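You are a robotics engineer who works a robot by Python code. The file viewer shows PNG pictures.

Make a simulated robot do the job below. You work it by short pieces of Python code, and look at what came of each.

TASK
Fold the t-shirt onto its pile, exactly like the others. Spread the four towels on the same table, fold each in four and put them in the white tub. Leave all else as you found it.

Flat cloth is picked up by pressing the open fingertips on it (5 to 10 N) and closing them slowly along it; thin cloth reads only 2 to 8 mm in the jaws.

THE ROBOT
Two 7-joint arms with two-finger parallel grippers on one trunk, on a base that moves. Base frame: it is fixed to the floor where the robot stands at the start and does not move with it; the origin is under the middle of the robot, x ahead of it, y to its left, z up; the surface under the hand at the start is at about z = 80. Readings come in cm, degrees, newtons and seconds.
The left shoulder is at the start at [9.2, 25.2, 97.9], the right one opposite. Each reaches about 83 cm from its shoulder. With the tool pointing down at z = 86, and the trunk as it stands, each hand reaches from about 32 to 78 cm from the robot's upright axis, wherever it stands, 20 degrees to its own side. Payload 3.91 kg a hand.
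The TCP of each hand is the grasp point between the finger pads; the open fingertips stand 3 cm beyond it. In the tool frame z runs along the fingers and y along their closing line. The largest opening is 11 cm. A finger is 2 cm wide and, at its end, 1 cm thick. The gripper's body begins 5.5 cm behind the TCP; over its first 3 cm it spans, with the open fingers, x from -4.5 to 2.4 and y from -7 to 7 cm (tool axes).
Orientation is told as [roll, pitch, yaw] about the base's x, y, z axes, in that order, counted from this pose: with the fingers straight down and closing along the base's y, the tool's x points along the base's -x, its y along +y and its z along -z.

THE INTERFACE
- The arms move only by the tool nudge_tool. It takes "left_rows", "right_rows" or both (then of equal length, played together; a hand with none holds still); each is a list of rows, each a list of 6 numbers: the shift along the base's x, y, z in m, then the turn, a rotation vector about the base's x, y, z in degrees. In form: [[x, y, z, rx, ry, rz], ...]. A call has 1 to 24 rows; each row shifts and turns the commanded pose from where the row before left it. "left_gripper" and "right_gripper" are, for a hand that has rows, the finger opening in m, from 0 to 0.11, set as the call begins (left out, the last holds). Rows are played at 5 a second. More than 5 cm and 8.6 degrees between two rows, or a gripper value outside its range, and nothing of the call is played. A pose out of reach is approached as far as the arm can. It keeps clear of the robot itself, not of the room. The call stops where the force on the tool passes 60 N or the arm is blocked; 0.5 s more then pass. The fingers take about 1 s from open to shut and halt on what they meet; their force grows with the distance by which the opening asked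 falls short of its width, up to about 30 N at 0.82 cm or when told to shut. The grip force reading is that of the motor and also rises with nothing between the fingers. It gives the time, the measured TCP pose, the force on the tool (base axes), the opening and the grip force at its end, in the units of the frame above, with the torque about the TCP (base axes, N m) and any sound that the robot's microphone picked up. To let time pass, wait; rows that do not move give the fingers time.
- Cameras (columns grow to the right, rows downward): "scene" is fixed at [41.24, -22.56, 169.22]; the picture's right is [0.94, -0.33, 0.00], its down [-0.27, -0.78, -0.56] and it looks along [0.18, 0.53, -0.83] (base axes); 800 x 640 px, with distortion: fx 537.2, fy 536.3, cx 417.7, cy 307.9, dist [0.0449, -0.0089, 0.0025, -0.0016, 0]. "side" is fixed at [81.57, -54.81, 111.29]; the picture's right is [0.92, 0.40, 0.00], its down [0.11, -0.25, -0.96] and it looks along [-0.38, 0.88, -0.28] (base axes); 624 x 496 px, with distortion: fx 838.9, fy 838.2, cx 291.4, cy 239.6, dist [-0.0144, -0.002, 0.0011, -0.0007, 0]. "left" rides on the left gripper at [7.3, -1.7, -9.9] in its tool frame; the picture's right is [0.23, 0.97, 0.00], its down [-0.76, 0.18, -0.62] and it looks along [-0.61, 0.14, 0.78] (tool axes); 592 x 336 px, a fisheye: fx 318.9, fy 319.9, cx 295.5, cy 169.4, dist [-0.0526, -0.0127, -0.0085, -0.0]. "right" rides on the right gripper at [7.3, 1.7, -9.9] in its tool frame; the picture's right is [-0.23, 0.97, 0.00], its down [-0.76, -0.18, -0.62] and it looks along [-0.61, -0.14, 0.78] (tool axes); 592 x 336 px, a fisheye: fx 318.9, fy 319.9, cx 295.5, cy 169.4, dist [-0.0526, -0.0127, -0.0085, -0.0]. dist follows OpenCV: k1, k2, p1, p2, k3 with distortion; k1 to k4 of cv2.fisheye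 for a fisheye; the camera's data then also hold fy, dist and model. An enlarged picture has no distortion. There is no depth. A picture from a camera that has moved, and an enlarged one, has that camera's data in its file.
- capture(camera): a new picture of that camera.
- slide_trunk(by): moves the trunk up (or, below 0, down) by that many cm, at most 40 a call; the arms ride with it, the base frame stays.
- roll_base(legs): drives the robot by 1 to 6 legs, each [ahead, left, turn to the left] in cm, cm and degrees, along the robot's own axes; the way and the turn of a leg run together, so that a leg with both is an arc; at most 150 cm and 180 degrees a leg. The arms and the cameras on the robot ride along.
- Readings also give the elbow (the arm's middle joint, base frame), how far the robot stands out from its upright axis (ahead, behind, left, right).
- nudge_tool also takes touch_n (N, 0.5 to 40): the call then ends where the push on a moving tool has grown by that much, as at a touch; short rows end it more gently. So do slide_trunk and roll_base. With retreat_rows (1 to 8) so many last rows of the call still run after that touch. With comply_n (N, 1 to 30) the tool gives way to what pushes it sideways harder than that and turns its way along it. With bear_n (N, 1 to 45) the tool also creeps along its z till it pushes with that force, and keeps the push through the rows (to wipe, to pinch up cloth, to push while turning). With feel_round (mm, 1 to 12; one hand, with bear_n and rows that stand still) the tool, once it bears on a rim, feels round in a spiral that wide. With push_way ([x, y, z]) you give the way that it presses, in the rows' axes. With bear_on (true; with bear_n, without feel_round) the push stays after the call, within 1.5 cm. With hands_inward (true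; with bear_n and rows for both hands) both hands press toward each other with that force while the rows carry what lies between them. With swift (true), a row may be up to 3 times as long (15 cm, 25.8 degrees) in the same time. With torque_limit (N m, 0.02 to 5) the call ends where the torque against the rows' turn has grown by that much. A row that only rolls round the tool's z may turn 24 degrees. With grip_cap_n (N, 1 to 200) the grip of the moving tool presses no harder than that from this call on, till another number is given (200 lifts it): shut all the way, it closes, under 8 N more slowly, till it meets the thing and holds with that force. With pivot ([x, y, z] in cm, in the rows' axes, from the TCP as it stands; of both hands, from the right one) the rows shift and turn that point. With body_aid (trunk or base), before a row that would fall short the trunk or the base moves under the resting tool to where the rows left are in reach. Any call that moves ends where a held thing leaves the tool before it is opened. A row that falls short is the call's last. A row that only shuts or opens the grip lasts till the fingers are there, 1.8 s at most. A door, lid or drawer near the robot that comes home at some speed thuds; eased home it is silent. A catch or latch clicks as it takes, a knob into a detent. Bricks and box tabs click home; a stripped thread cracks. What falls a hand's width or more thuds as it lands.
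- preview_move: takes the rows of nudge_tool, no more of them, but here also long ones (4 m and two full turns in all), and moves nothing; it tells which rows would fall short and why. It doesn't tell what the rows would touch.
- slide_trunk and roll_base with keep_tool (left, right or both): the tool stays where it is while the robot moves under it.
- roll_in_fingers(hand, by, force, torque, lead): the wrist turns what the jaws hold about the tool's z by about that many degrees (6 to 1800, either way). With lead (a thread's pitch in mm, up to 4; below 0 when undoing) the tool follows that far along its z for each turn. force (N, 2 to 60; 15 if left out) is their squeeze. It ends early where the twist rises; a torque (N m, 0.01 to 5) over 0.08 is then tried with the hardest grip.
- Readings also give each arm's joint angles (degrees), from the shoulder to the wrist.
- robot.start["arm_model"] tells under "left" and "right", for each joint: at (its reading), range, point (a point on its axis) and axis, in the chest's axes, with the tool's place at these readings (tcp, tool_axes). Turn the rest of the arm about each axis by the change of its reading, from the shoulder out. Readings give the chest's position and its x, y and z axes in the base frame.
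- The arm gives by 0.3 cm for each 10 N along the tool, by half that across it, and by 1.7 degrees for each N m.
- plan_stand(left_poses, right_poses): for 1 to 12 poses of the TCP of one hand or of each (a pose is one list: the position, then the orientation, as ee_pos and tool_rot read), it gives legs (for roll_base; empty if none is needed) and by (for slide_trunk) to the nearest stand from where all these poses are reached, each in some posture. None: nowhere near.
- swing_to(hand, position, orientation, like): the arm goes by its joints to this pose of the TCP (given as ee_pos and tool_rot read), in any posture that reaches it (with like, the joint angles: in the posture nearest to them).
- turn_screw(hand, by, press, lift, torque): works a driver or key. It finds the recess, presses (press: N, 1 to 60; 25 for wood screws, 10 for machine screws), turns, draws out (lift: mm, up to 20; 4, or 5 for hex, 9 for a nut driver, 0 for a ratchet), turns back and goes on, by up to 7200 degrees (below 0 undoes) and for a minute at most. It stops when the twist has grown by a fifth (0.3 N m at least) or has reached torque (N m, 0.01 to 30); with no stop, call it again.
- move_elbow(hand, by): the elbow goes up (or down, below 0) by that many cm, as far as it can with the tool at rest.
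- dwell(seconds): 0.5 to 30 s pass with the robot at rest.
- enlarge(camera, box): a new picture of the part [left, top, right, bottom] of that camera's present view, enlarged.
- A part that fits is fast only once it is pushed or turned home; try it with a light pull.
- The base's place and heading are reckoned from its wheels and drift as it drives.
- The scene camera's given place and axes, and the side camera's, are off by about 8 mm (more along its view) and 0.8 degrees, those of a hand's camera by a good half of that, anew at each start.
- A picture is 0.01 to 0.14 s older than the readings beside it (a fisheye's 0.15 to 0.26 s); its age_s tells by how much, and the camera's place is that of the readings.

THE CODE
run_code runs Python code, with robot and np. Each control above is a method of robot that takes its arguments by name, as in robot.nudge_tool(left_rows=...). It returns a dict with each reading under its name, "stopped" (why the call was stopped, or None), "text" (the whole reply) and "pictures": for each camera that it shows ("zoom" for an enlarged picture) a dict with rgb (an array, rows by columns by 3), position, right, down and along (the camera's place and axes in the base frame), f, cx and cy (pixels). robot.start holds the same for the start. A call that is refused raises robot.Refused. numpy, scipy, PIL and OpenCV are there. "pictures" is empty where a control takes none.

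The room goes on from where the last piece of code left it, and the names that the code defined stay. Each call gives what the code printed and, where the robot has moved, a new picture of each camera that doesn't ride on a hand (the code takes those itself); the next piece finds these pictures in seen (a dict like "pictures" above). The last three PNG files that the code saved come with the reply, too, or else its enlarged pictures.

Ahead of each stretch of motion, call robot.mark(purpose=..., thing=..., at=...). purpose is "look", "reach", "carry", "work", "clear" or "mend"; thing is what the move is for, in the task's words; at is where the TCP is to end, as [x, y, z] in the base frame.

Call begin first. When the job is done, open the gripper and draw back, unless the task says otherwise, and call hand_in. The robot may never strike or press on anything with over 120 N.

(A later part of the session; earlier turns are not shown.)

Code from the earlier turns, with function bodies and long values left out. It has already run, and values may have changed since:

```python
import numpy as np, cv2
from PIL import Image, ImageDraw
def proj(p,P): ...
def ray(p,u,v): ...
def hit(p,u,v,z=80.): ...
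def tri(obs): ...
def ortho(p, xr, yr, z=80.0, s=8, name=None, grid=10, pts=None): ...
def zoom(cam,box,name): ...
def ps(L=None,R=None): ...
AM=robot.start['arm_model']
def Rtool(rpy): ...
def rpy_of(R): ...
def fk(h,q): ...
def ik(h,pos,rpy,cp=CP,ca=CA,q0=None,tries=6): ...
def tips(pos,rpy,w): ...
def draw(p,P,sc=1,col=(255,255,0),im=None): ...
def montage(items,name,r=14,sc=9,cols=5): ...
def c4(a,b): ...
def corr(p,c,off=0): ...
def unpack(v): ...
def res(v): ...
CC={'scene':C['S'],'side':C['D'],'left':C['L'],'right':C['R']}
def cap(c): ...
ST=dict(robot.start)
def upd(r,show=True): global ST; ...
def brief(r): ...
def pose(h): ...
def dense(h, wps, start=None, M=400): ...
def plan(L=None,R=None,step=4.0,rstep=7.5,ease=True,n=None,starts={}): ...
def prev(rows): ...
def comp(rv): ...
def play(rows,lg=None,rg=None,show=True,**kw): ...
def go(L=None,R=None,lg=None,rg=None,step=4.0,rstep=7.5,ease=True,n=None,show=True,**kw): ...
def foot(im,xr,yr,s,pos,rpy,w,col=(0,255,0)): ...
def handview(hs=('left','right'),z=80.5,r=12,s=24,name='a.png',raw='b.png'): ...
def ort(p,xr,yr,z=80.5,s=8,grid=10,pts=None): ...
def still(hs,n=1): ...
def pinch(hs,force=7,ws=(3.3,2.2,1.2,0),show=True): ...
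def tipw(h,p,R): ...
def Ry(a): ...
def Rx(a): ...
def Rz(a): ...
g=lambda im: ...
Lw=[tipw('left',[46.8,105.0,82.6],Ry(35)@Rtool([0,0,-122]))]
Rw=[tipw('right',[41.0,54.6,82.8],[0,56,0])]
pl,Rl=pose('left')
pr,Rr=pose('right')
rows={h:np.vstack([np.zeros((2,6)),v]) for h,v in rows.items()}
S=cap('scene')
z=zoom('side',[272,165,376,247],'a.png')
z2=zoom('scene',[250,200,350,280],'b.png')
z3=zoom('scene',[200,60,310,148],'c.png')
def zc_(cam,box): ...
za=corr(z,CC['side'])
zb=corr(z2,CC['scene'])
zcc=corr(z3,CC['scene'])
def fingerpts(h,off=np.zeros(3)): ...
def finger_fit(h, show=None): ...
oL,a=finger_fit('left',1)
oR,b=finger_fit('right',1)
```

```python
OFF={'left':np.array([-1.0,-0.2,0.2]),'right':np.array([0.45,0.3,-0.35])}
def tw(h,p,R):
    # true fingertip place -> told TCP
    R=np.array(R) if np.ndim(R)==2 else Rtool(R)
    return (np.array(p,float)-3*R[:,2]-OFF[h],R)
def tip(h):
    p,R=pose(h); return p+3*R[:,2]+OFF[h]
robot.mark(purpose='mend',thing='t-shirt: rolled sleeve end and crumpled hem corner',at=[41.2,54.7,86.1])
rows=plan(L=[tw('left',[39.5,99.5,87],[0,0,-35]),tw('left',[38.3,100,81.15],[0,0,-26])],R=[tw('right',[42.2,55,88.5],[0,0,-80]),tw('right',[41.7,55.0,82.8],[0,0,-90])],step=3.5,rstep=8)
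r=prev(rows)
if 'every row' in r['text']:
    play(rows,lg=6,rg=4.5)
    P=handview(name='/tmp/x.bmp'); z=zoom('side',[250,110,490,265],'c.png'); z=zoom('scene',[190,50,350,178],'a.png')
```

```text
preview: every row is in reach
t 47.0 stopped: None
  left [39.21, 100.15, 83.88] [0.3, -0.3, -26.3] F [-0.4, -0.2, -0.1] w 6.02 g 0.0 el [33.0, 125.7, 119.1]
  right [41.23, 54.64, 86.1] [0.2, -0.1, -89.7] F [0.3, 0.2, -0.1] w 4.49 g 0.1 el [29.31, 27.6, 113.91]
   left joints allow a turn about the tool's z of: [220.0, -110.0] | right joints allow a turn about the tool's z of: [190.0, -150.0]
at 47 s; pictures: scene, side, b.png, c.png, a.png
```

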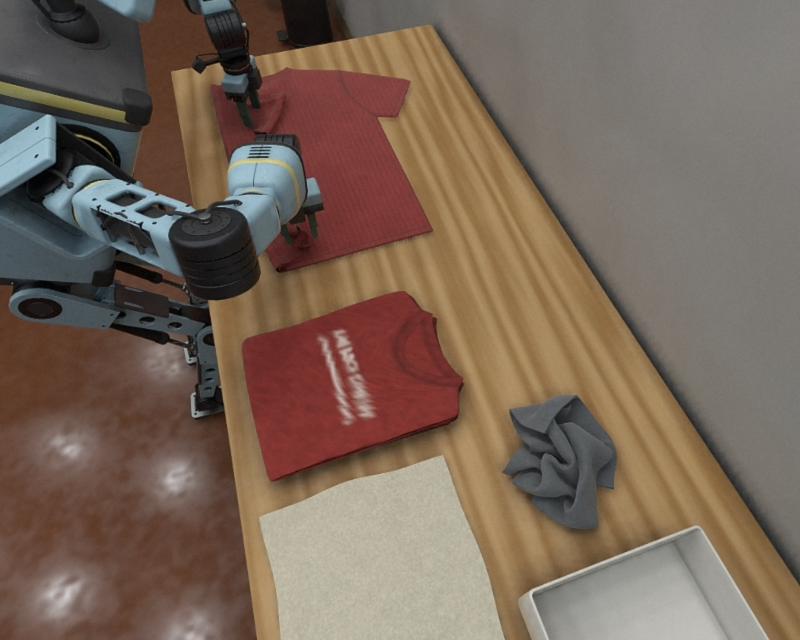

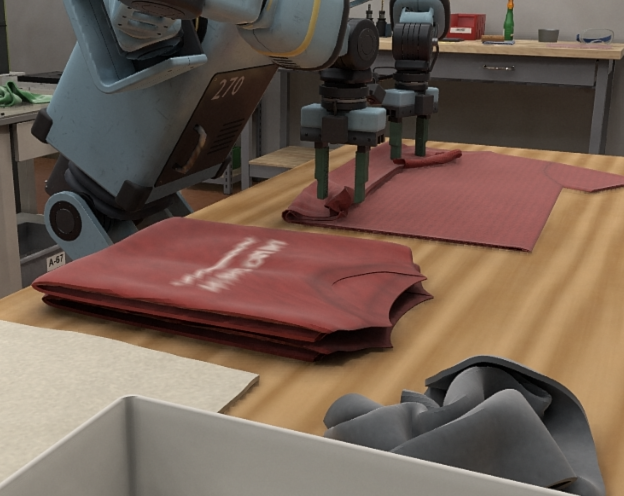

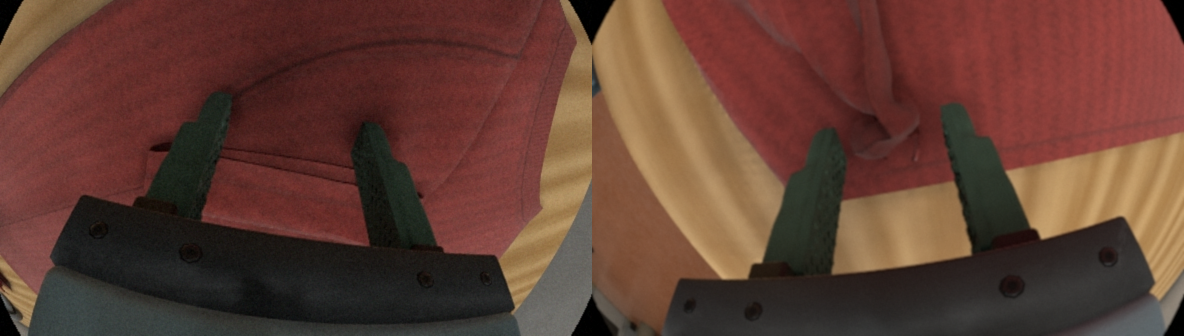

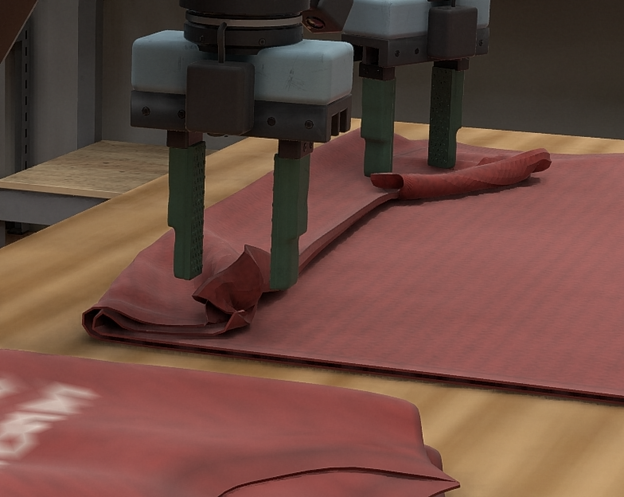

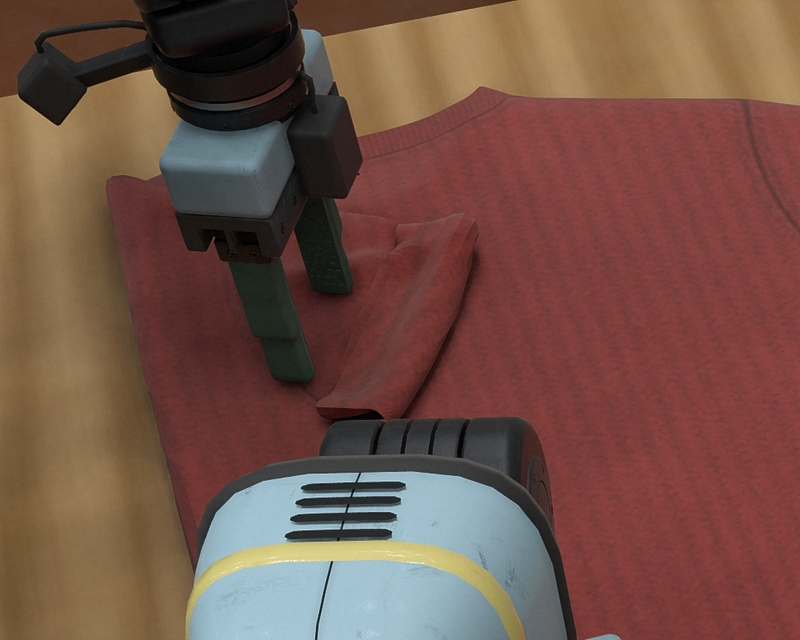

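```python
pl,Rl=pose('left'); pr,Rr=pose('right')
rows=plan(L=[(pl+[10.3,-5,0],None)],R=[(pr,None)],step=1.2)
play(rows,rg=0)
P=handview(name='/tmp/x.bmp'); z=zoom('side',[250,110,490,265],'c.png'); z=zoom('scene',[190,50,350,178],'a.png')
```

```text
t 49.6 stopped: None
  left [49.56, 95.19, 83.92] [0.3, -0.2, -26.3] F [-0.2, 0.3, -0.1] w 6.02 g 0.0 el [37.99, 121.71, 113.59]
  right [41.26, 54.67, 86.17] [0.3, -0.1, -89.7] F [-0.2, -0.1, -0.2] w 0.27 g 29.9 el [29.3, 27.63, 113.81]
   left joints allow a turn about the tool's z of: [210.0, -120.0] | right joints allow a turn about the tool's z of: [190.0, -150.0]
at 50 s; pictures: scene, side, b.png, c.png, a.png
```

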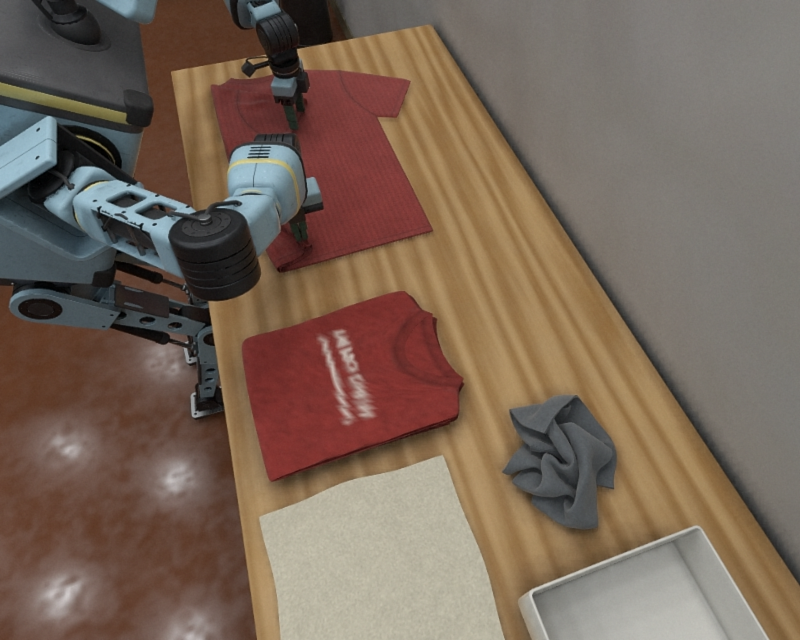

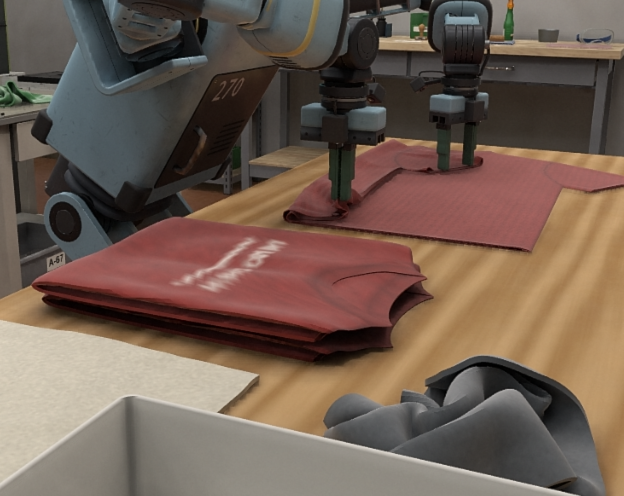

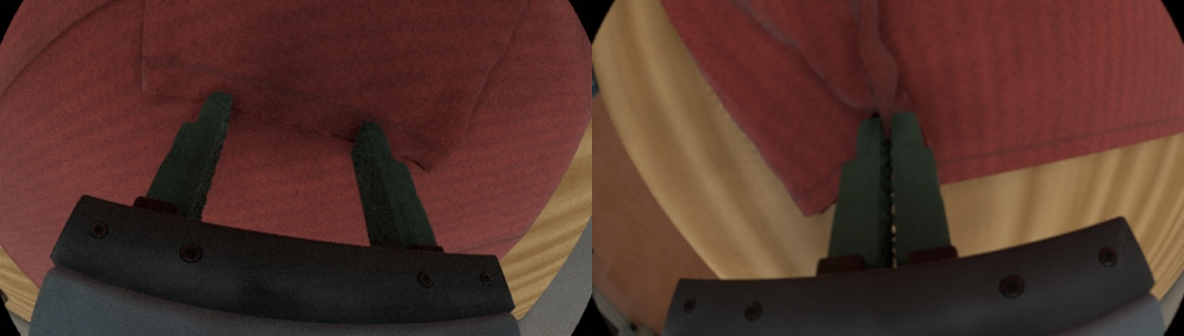

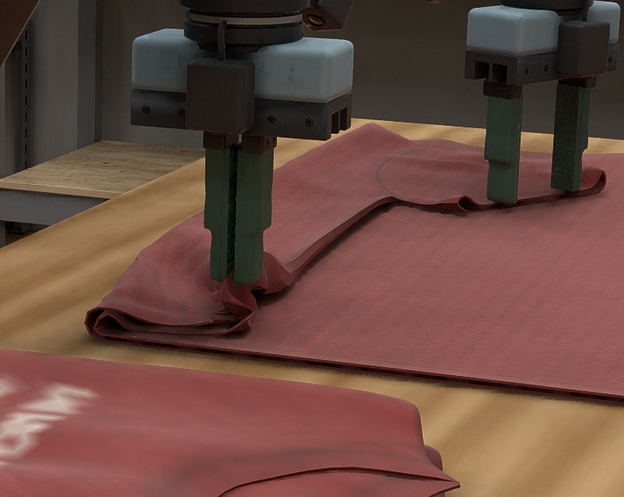

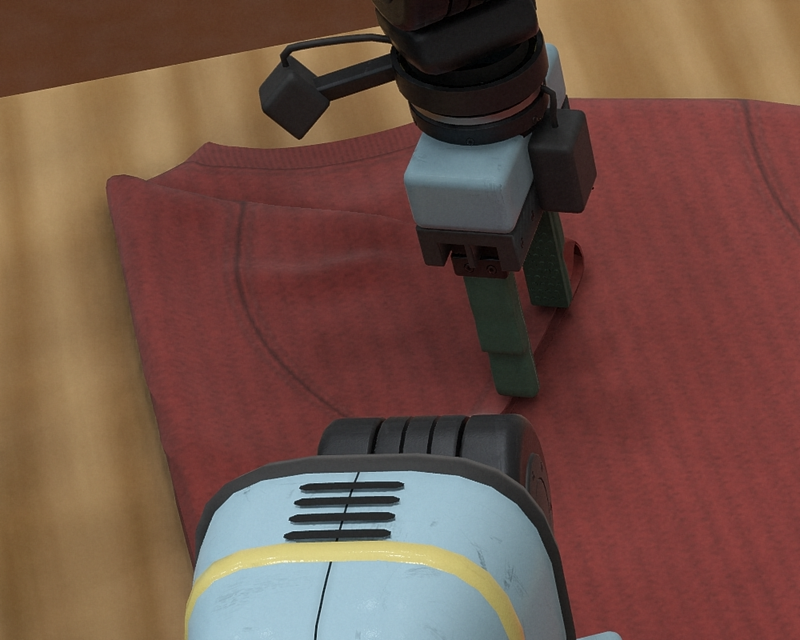

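```python
pl,Rl=pose('left')
Rg=Rtool([0,0,-90])
rows=plan(L=[(pl+[1,0,5],None),(pl+[2,3,9],None),(pl+[2,7,12],None)],
 R=[tw('right',[40,55.2,86.5],Ry(15)@Rg),tw('right',[36.5,55.4,89.3],Ry(32)@Rg),tw('right',[33,55.4,88.3],Ry(45)@Rg)],step=2,rstep=5)
r=prev(rows)
if 'every row' in r['text']:
    play(rows)
    P=handview(name='/tmp/x.bmp'); z=zoom('side',[230,110,410,253],'c.png')
```

```text
preview: every row is in reach
t 52.2 stopped: None
  left [51.51, 102.19, 95.89] [0.2, -0.2, -26.3] F [0.1, 0.1, 0.2] w 6.02 g 0.0 el [32.79, 126.61, 118.11]
  right [34.68, 55.14, 90.72] [-45.2, 0.1, -89.9] F [0.2, 0.6, 0.0] w 0.27 g 30.2 el [32.5, 30.09, 113.2]
   left joints allow a turn about the tool's z of: [200.0, -150.0] | right joints allow a turn about the tool's z of: [220.0, -150.0]
at 52 s; pictures: scene, side, b.png, c.png
```

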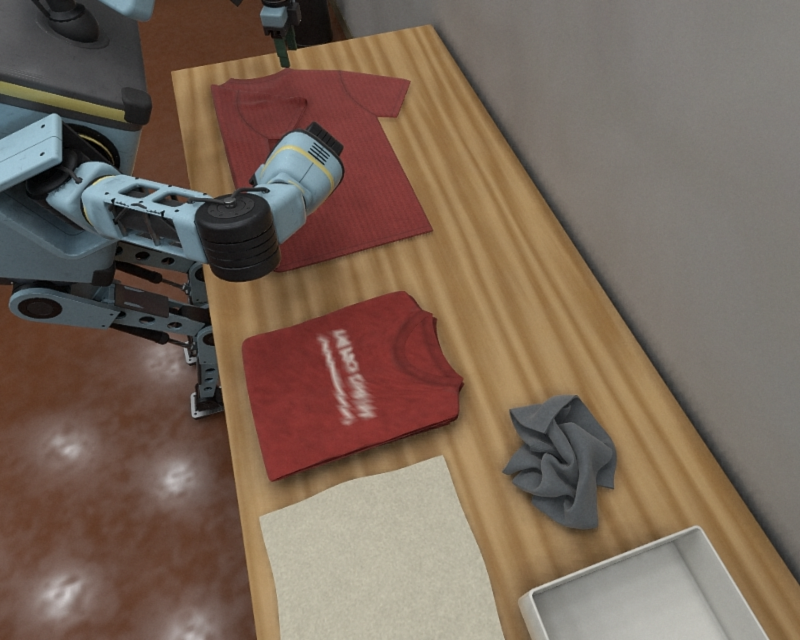

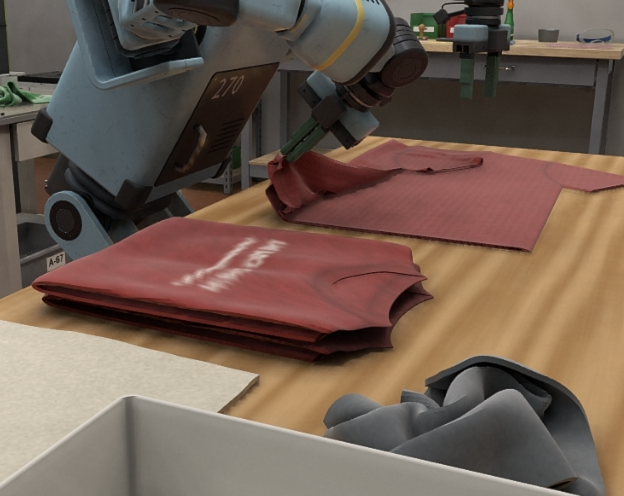

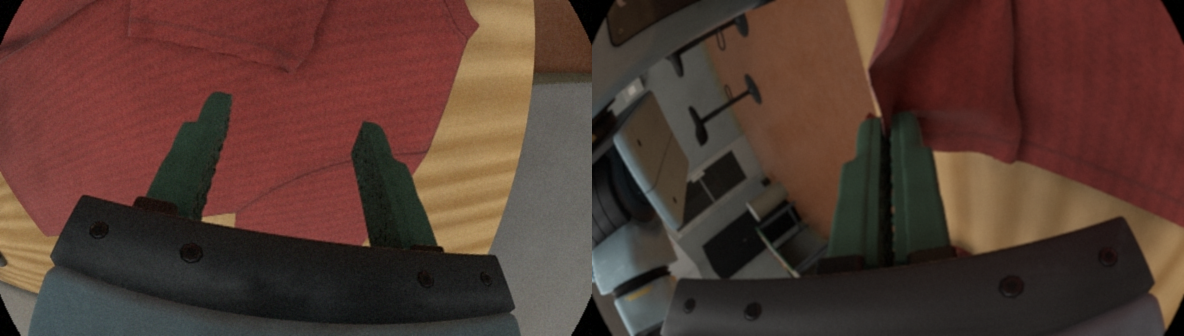

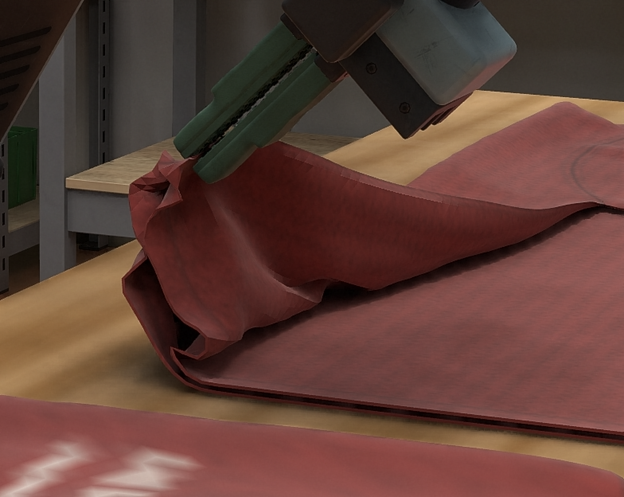

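```python
rows=plan(R=[tw('right',[30.5,55.2,86.2],Ry(46)@Rg),tw('right',[31,54.8,84.3],Ry(46)@Rg),tw('right',[34.5,54.4,83.5],Ry(46)@Rg)],step=1.3,rstep=5)
r=prev(rows)
if 'every row' in r['text']:
    play(rows)
    P=handview(('right',),name='/tmp/x.bmp'); z=zoom('side',[230,110,410,253],'c.png')
```

```text
preview: every row is in reach
t 54.5 stopped: None
  left [51.53, 102.21, 95.87] [0.2, -0.2, -26.2] F [0.2, 0.1, 0.3] w 6.02 g 0.1 el [32.79, 126.61, 118.11]
  right [36.25, 54.1, 85.95] [-46.2, 0.0, -90.0] F [-0.2, 1.0, -0.1] w 0.27 g 30.3 el [33.68, 30.89, 111.21]
   right joints allow a turn about the tool's z of: [220.0, -150.0]
at 55 s; pictures: scene, side, b.png, c.png
```

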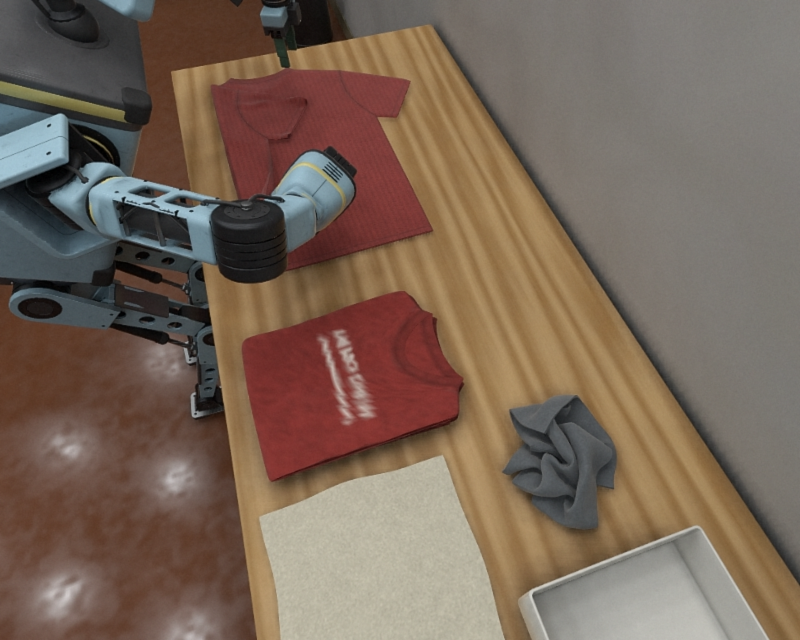

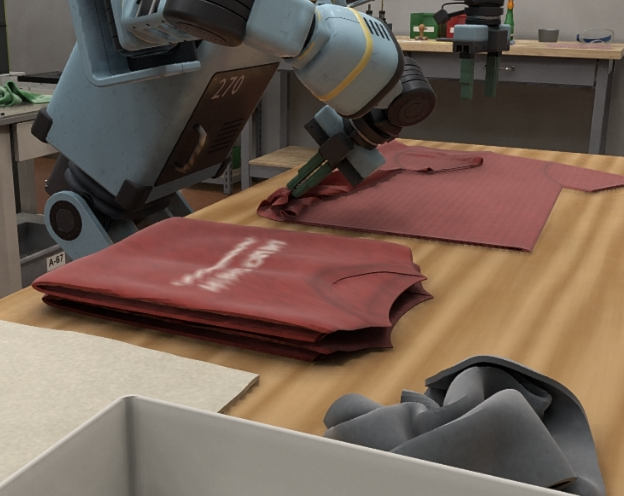

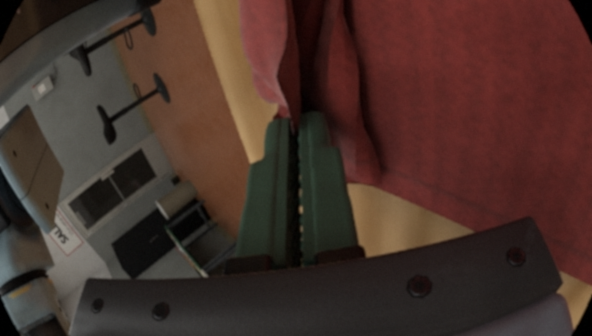

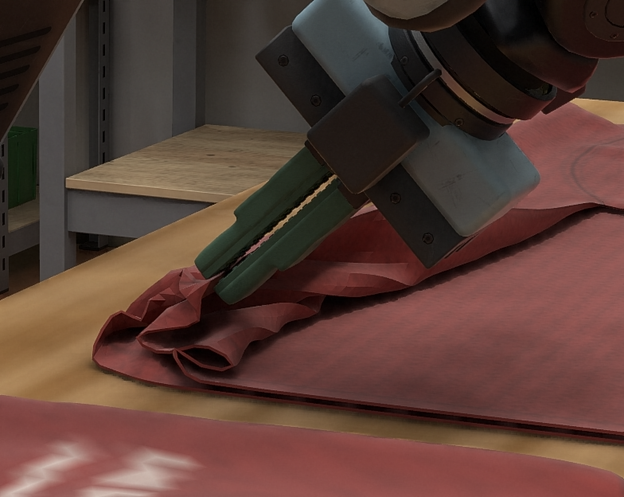

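```python
rows=plan(R=[tw('right',[38,54.2,84.2],Ry(48)@Rg),tw('right',[42,53.9,82.9],Ry(48)@Rg)],step=1.3,rstep=5)
play(rows)
P=handview(('right',),name='/tmp/x.bmp'); z=zoom('side',[250,140,400,260],'c.png')
```

```text
t 56.7 stopped: None
  left [51.52, 102.21, 95.87] [0.2, -0.2, -26.2] F [-0.2, -0.4, 0.2] w 6.02 g 0.1 el [32.79, 126.61, 118.11]
  right [43.73, 53.57, 85.31] [-47.7, 0.1, -90.1] F [0.0, 0.8, 0.0] w 0.27 g 30.4 el [36.8, 34.49, 110.29]
   right joints allow a turn about the tool's z of: [230.0, -130.0]
at 57 s; pictures: scene, side, b.png, c.png
```

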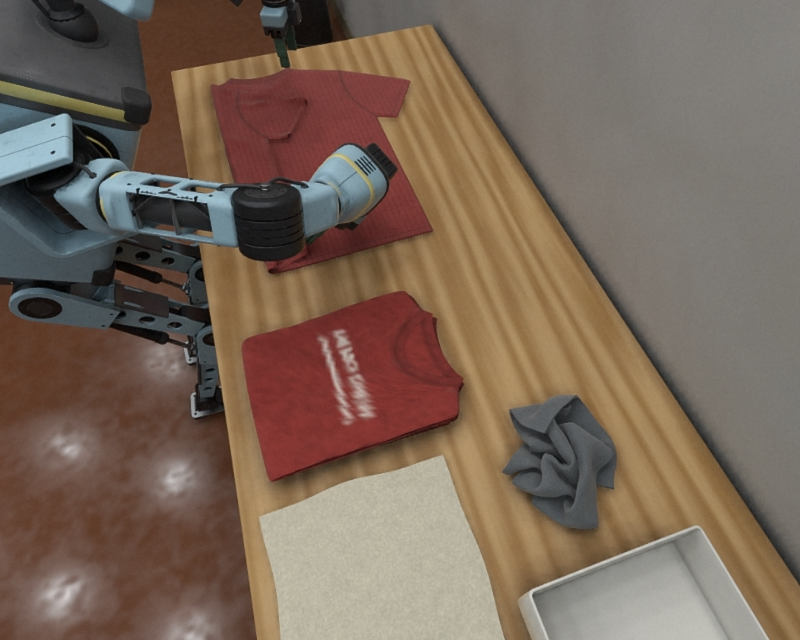

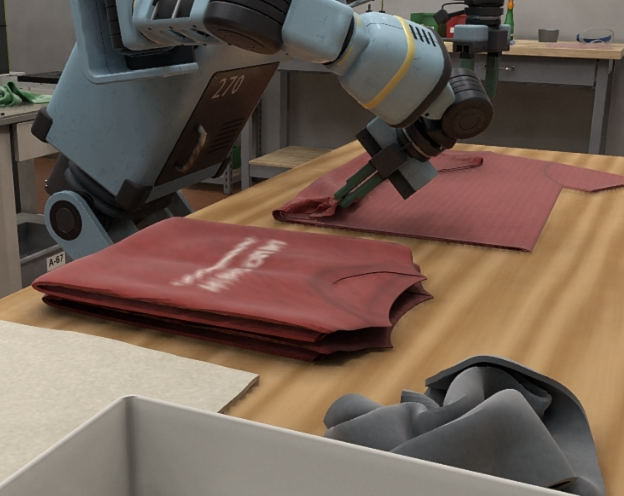

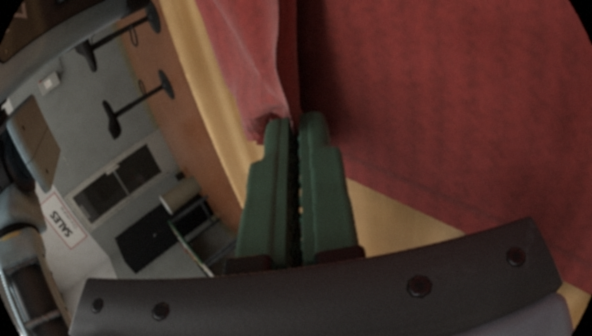

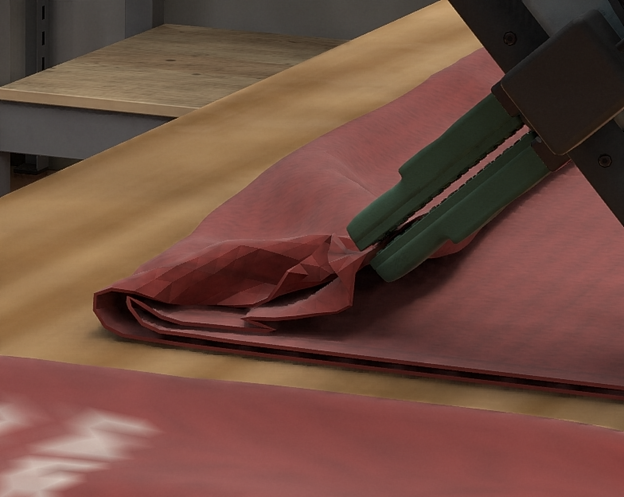

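```python
t0=tip('right')
rows=plan(R=[tw('right',t0+[2.2,0,1.8],Ry(45)@Rg),tw('right',[42,55,88],Ry(22)@Rtool([0,0,-65])),tw('right',[36.5,57,86],[0,0,-30])],step=2.5,rstep=8)
rows={h:np.vstack([np.zeros((2,6)),v]) for h,v in rows.items()}
prev(rows); play(rows,rg=1.6)
P=handview(('right',),z=81.3,name='a.png'); z=zoom('side',[250,140,400,260],'c.png')
```

```text
preview: every row is in reach
t 60.3 stopped: None
  left [51.52, 102.21, 95.89] [0.2, -0.2, -26.2] F [-0.1, -0.1, -0.1] w 6.02 g 0.0 el [32.7, 126.59, 118.01]
  right [35.99, 56.73, 89.27] [-0.1, 0.1, -30.0] F [0.0, 0.3, 0.0] w 1.58 g 0.0 el [28.89, 27.18, 113.6]
   right joints allow a turn about the tool's z of: [240.0, -100.0]
at 60 s; pictures: scene, side, a.png, b.png, c.png
```

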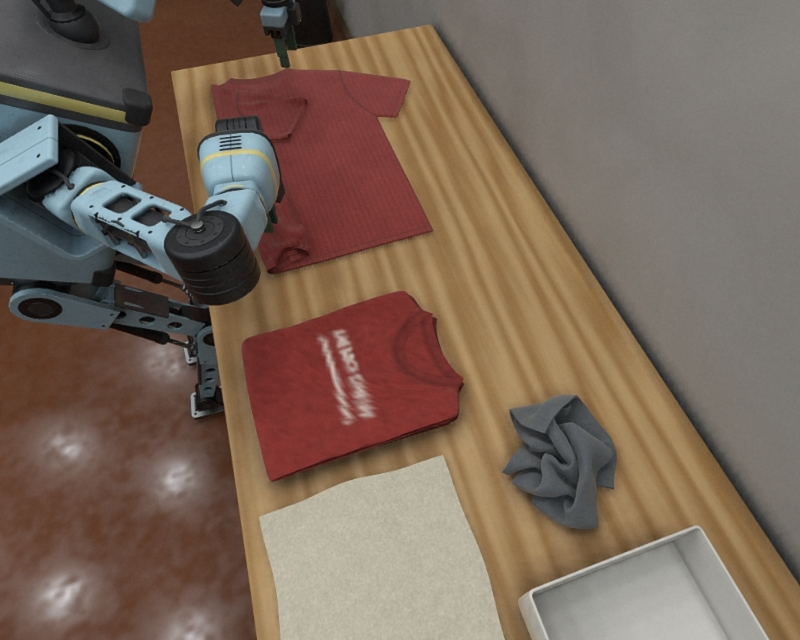

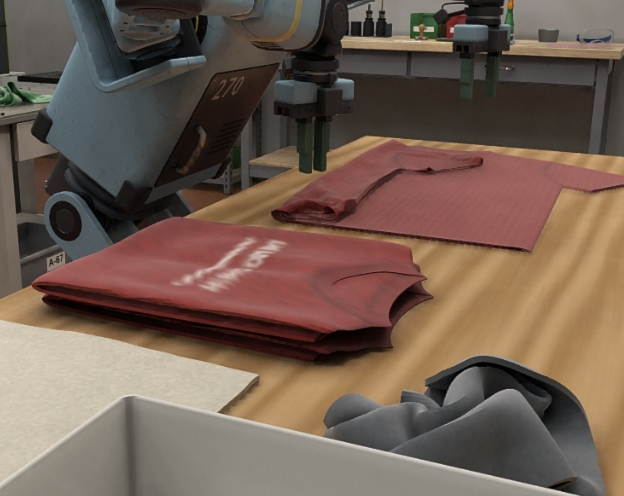

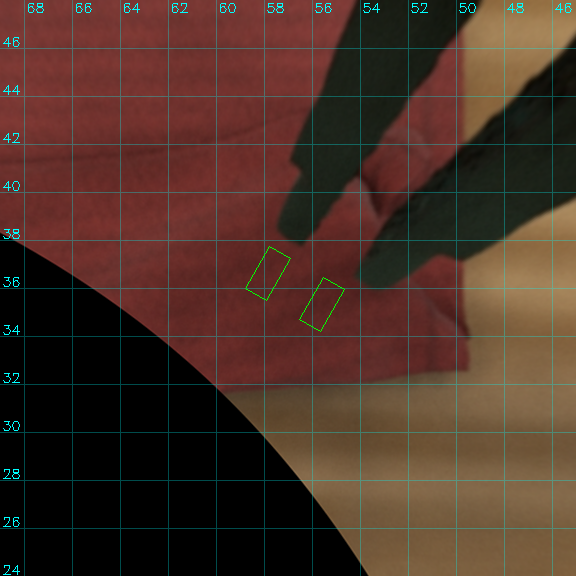

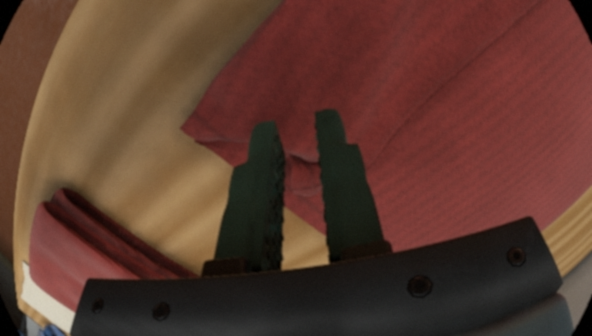

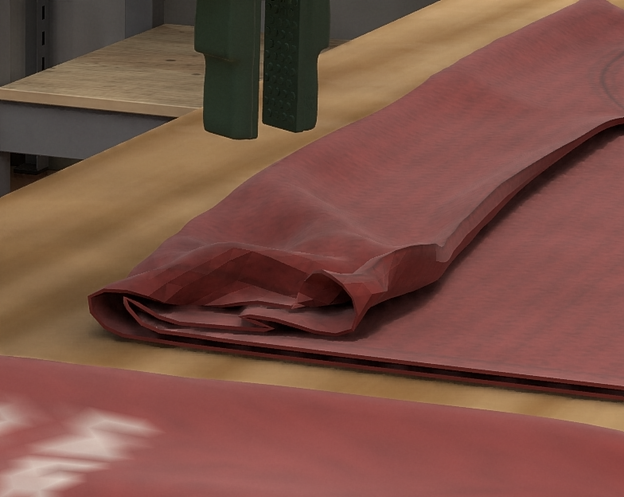

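```python
rows=plan(R=[tw('right',[37.3,58.5,82.6],[0,0,-45]),tw('right',[38.8,56.8,81.45],[0,0,-50]),tw('right',[42,53,81.25],[0,0,-50]),tw('right',[45.5,49,81.2],[0,0,-50]),tw('right',[49,47.5,84],[0,0,-55]),tw('right',[58,49.5,88],[0,0,-80])],step=1.6,rstep=7)
r=prev(rows); play(rows)
S=cap('scene'); Image.fromarray(ort(S,(15,90),(35,135),z=80.8,s=10,grid=5)).save('a.png')
z=zoom('side',[250,140,400,260],'c.png')
```

```text
preview: every row is in reach
t 65.0 stopped: None
  left [51.51, 102.2, 95.89] [0.2, -0.2, -26.3] F [-0.6, -0.1, 0.2] w 6.02 g 0.1 el [32.8, 126.6, 118.01]
  right [57.59, 49.17, 91.41] [0.0, 0.1, -79.9] F [0.3, -0.1, -0.1] w 1.58 g 0.0 el [33.01, 30.77, 113.8]
   right joints allow a turn about the tool's z of: [240.0, -110.0]
at 65 s; pictures: scene, side, a.png, c.png
```

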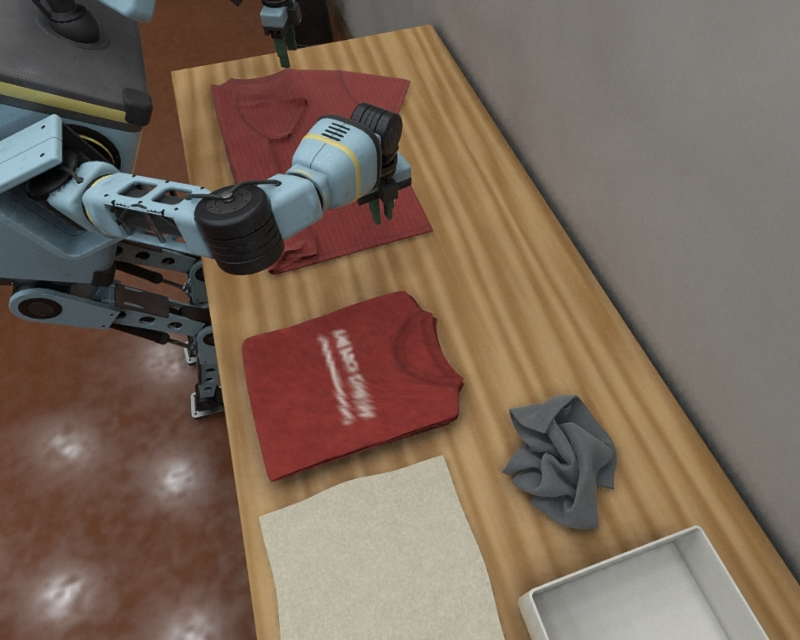

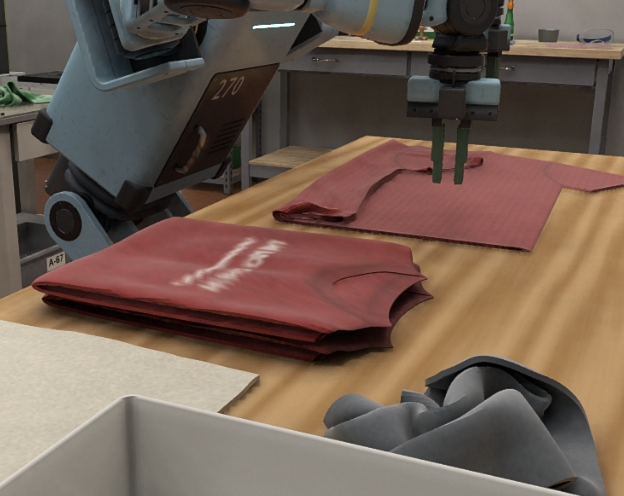

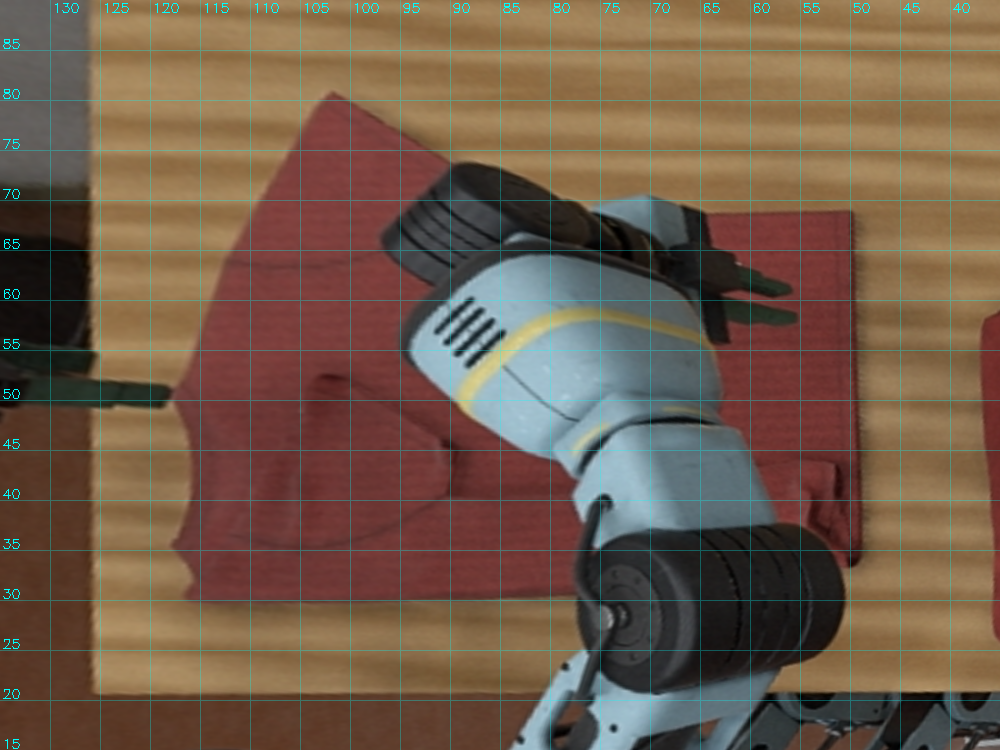

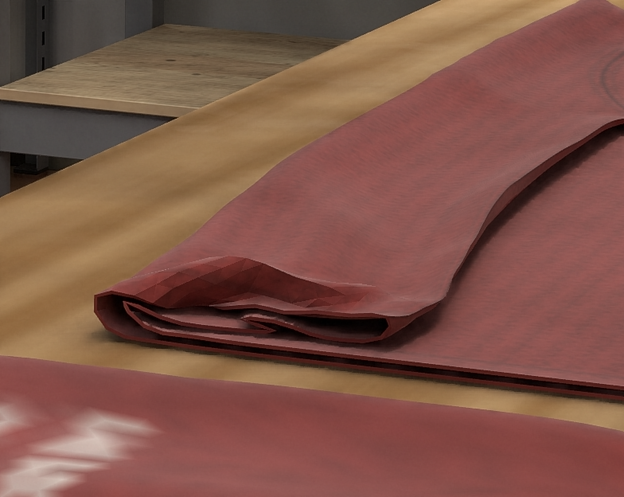

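```python
D=cap('side')
def hit_y(p,u,v,y):
    d=ray(p,u,v); return p['position']+d*(y-p['position'][1])/d[1]
z=zoom('side',[20,0,340,255],'a.png')
for uv,y in [((140,207),67),((215,170),91),((250,125),91),((280,65),91),((193,105),67)]: print(uv,hit_y(D,*uv,y))
def chest(): return np.array(ST['chest position']),np.array(ST['chest axes']).T
cp,ca=chest(); print(cp,ST['right_joint angles'],ST['left_joint angles'],ST['robot x, y, heading'])
for dx in(0,5,7):
  for pos,rpy in [([79.2,103.3,83],[0,0,57.5]),([66,103.3,96],[0,0,57.5])]:
    e,q=ik('left',pos,rpy,cp+[dx,0,0],ca,q0=[120,30,90,60,90,80,30],tries=1); print(dx,pos,round(e,2),q.round(0),(cp+[dx,0,0]+ca@fk('left',q)[2][3]).round(0))
```

```text
(140, 207) [-0.79 67.   74.17]
(215, 170) [ 1.16 91.   76.64]
(250, 125) [ 9.03 91.   86.33]
(280, 65) [15.31 91.   98.12]
(193, 105) [10.47 67.   93.  ]
[  8.31  79.07 108.36] [139.3, 47.9, -110.2, 93.6, -78.4, 82.5, -57.9] [-30.1, 132.7, 67.0, 109.5, 107.0, -82.5, 31.7] [2.74, 79.16, -0.4]
0 [79.2, 103.3, 83] 16.11 [135. -22. 131.  74.  88.  53. 171.] [ 41.  94. 113.]
0 [66, 103.3, 96] 12.56 [159. -22. 139.  94.  70.  60. 171.] [ 37.  93. 125.]
5 [79.2, 103.3, 83] 13.55 [140. -22. 136.  80.  84.  52. 171.] [ 46.  93. 115.]
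5 [66, 103.3, 96] 10.96 [166. -22. 145. 104.  67.  55. 171.] [ 39.  93. 128.]
7 [79.2, 103.3, 83] 12.59 [142. -22. 138.  83.  82.  51. 171.] [ 48.  93. 116.]
7 [66, 103.3, 96] 10.37 [168. -22. 146. 106.  66.  54. 171.] [ 41.  93. 128.]
at 65 s; pictures: a.png
```

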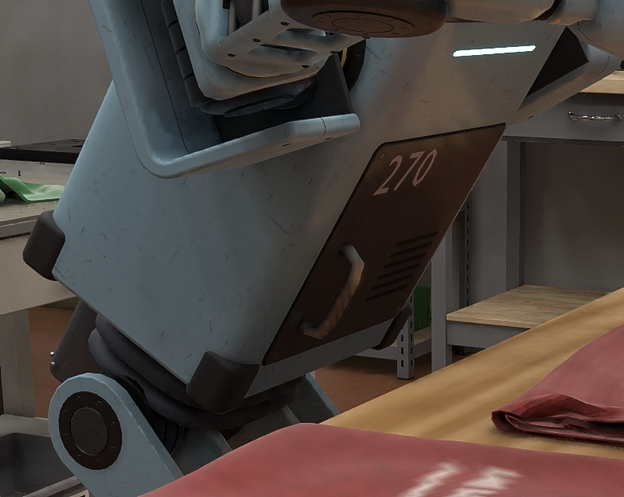

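```python
def iks(h,pos,rpy,cp,ca,n=25,seed=1,filt=None):
    lo,hi=np.array(AM[h]['range']).T; rng=np.random.default_rng(seed); out=[]
    for k in range(n):
        e,q=ik(h,pos,rpy,cp,ca,q0=rng.uniform(lo,hi)*.8+.1*(lo+hi),tries=1)
        if e<.2 and (filt is None or filt(q)): out.append(q)
    return out
for q in iks('left',[66,103.3,96],[0,0,57.5],cp+[7,0,0],ca,n=30): print(q.round(0),(cp+[7,0,0]+ca@fk('left',q)[2][3]).round(0))
print()
for q in iks('left',[79.2,103.3,83],[0,0,57.5],cp+[7,0,0],ca,n=20): print(q.round(0),(cp+[7,0,0]+ca@fk('left',q)[2][3]).round(0))
```

```text
[-22. 146.  47.  91. 121. -72.  98.] [ 42. 121. 123.]
[ 113.   39.  -63.   91.   83. -111.  106.] [ 45. 123. 104.]
[ 109.   38.  -58.   91.   80. -114.  106.] [ 45. 122. 103.]
[ 109.   38.  -58.   91. -100.  114.  -74.] [ 45. 122. 103.]
[-23. 145.  50.  91. 119. -74.  99.] [ 42. 121. 122.]
[ 109.   38.  -58.   91.   80. -114.  106.] [ 45. 122. 103.]
[-22. 146.  47.  91. 121. -72.  98.] [ 42. 121. 123.]
[ 120.   42.  -75.   91.   89. -104.  107.] [ 44. 124. 107.]
[ 163.   30. -141.   91.  -52.   67.  -85.] [ 41. 119. 125.]
[-22. 146.  47.  91. 121. -72.  98.] [ 42. 121. 123.]
[-25. 144.  52.  91. -63.  75. -80.] [ 42. 122. 121.]
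[-27. 143.  56.  91. 115. -77. 101.] [ 42. 122. 120.]
[-26. 143.  54.  91. 116. -76. 101.] [ 42. 122. 121.]
[121.  42. -76.  91. -90. 104. -73.] [ 44. 124. 108.]
[-22. 146.  48.  91. -59.  73. -81.] [ 42. 121. 123.]
[ 115.   40.  -67.   91.   85. -109.  107.] [ 45. 123. 105.]
[-22. 146.  47.  91. -59.  72. -82.] [ 42. 121. 123.]
[-33. 140.  66.  91. 109. -83. 103.] [ 43. 123. 118.]
[ 109.   38.  -58.   91. -100.  114.  -74.] [ 45. 122. 103.]
[-22. 146.  47.  91. 121. -72.  98.] [ 42. 121. 123.]
[ 110.   38.  -59.   91.   80. -114.  106.] [ 45. 123. 103.]
[ 109.   38.  -58.   91.   80. -114.  106.] [ 45. 122. 103.]
[-23. 145.  50.  91. -61.  74. -81.] [ 42. 121. 122.]

[111.  18. -73.  40.  73. -91.  79.] [ 49. 112. 102.]
[ 102.   13.  -43.   40.   45. -100.   73.] [ 49. 109.  99.]
[107.  17. -60.  40.  62. -95.  77.] [ 49. 111. 101.]
[112. -19.  77.  40. -76. -90.  38.] [ 49.  96. 103.]
[ 114.  -20.   83.   40.   98.   88. -143.] [ 49.  96. 104.]
[ 100.    9.  -28.   40.   30. -103.   69.] [ 49. 108.  97.]
[ 129.  -15.  130.   40. -125.  -72.   41.] [ 50.  97. 110.]
[ 101.   12.  -36.   40.   39. -102.   71.] [ 49. 109.  98.]
[ 128.  -16.  126.   40. -121.  -74.   40.] [ 50.  97. 109.]
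[110. -19.  70.  40. -70. -92.  39.] [ 49.  96. 102.]
[ 128.   16. -126.   40.  -59.   73. -104.] [ 50. 111. 109.]
[ 109.   18.  -65.   40. -114.   94. -102.] [ 49. 111. 101.]
[  98.   -6.   17.   40.  -19. -105.   52.] [ 49. 101.  97.]
[111.  18. -74.  40.  74. -91.  79.] [ 50. 112. 102.]
at 65 s; pictures: none, as the robot has not moved
```

```python
robot.mark(purpose='reach',thing='t-shirt (far sleeve and far hem corner)',at=[79,103.3,83])
r=robot.roll_base(legs=[[7,0,0]]); upd(r); print(r['robot x, y, heading'])
cp,ca=chest()
e,q=ik('left',[72,103.3,95],[0,0,-122.5],cp,ca,q0=[135,32,-105,70,105,-86,-70],tries=1); print(e,q.round(0))
try:
    r=robot.swing_to(hand='left',position=[72,103.3,95],orientation=[0,0,-122.5],like=q.tolist()); upd(r); print(r['left_joint angles'])
except robot.Refused as e: print('refused',e)
```

```text
t 66.4 stopped: None
  left [58.33, 102.23, 95.83] [0.2, -0.2, -26.2] F [0.1, 0.3, -0.1] w 6.02 g 0.0 el [39.5, 126.49, 117.99]
  right [64.45, 49.17, 91.34] [0.0, 0.1, -79.8] F [0.2, -0.1, -0.2] w 1.58 g 0.1 el [39.82, 30.8, 113.79]
[9.31, 79.01, -0.7]
4.9550406020453076e-05 [ 136.   33. -103.   72.  103.  -89.  -85.]
t 73.2 stopped: None
  left [72.02, 103.33, 95.03] [0.0, 0.1, -122.4] F [-0.6, 0.3, 0.3] w 6.02 g 0.0 el [46.02, 119.91, 112.7]
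  right [64.41, 49.17, 91.38] [0.0, 0.1, -79.8] F [0.4, 0.4, 0.2] w 1.58 g 0.0 el [39.88, 30.78, 113.99]
[132.7, 33.7, -97.6, 71.7, 99.2, -91.7, -84.3]
at 73 s; pictures: scene, side
```

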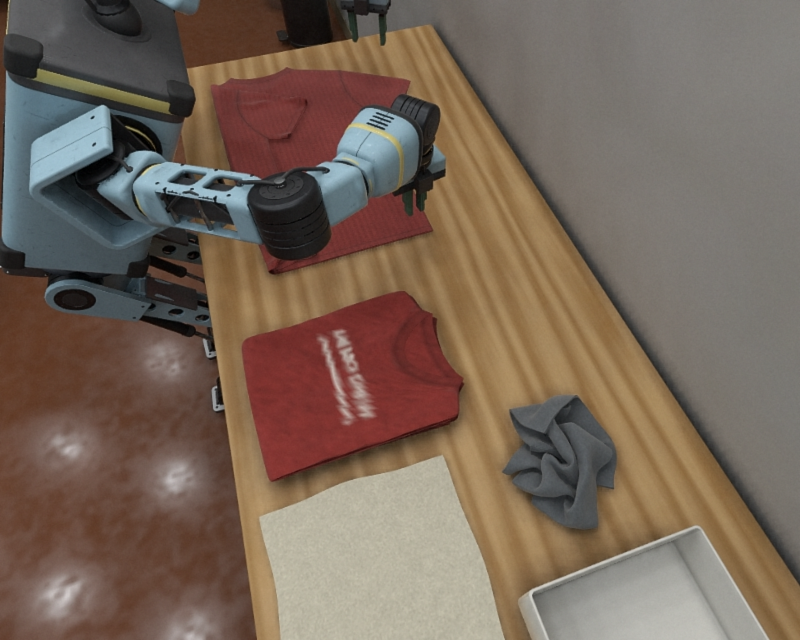

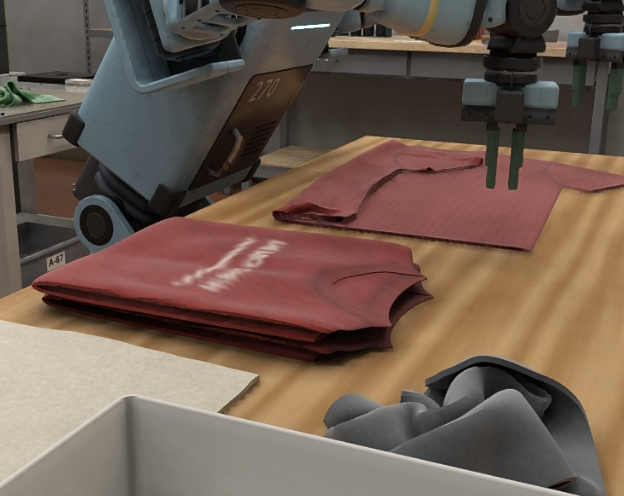

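```python
oL,a=finger_fit('left',1); oR,b=finger_fit('right',1); print(oL,oR)
Image.fromarray(np.vstack([a,b])).save('c.png')
P=handview(r=14,s=20)
```

```text
[-1.09  0.63  0.42] [ 0.42  0.83 -0.05]
at 73 s; pictures: c.png, a.png, b.png
```

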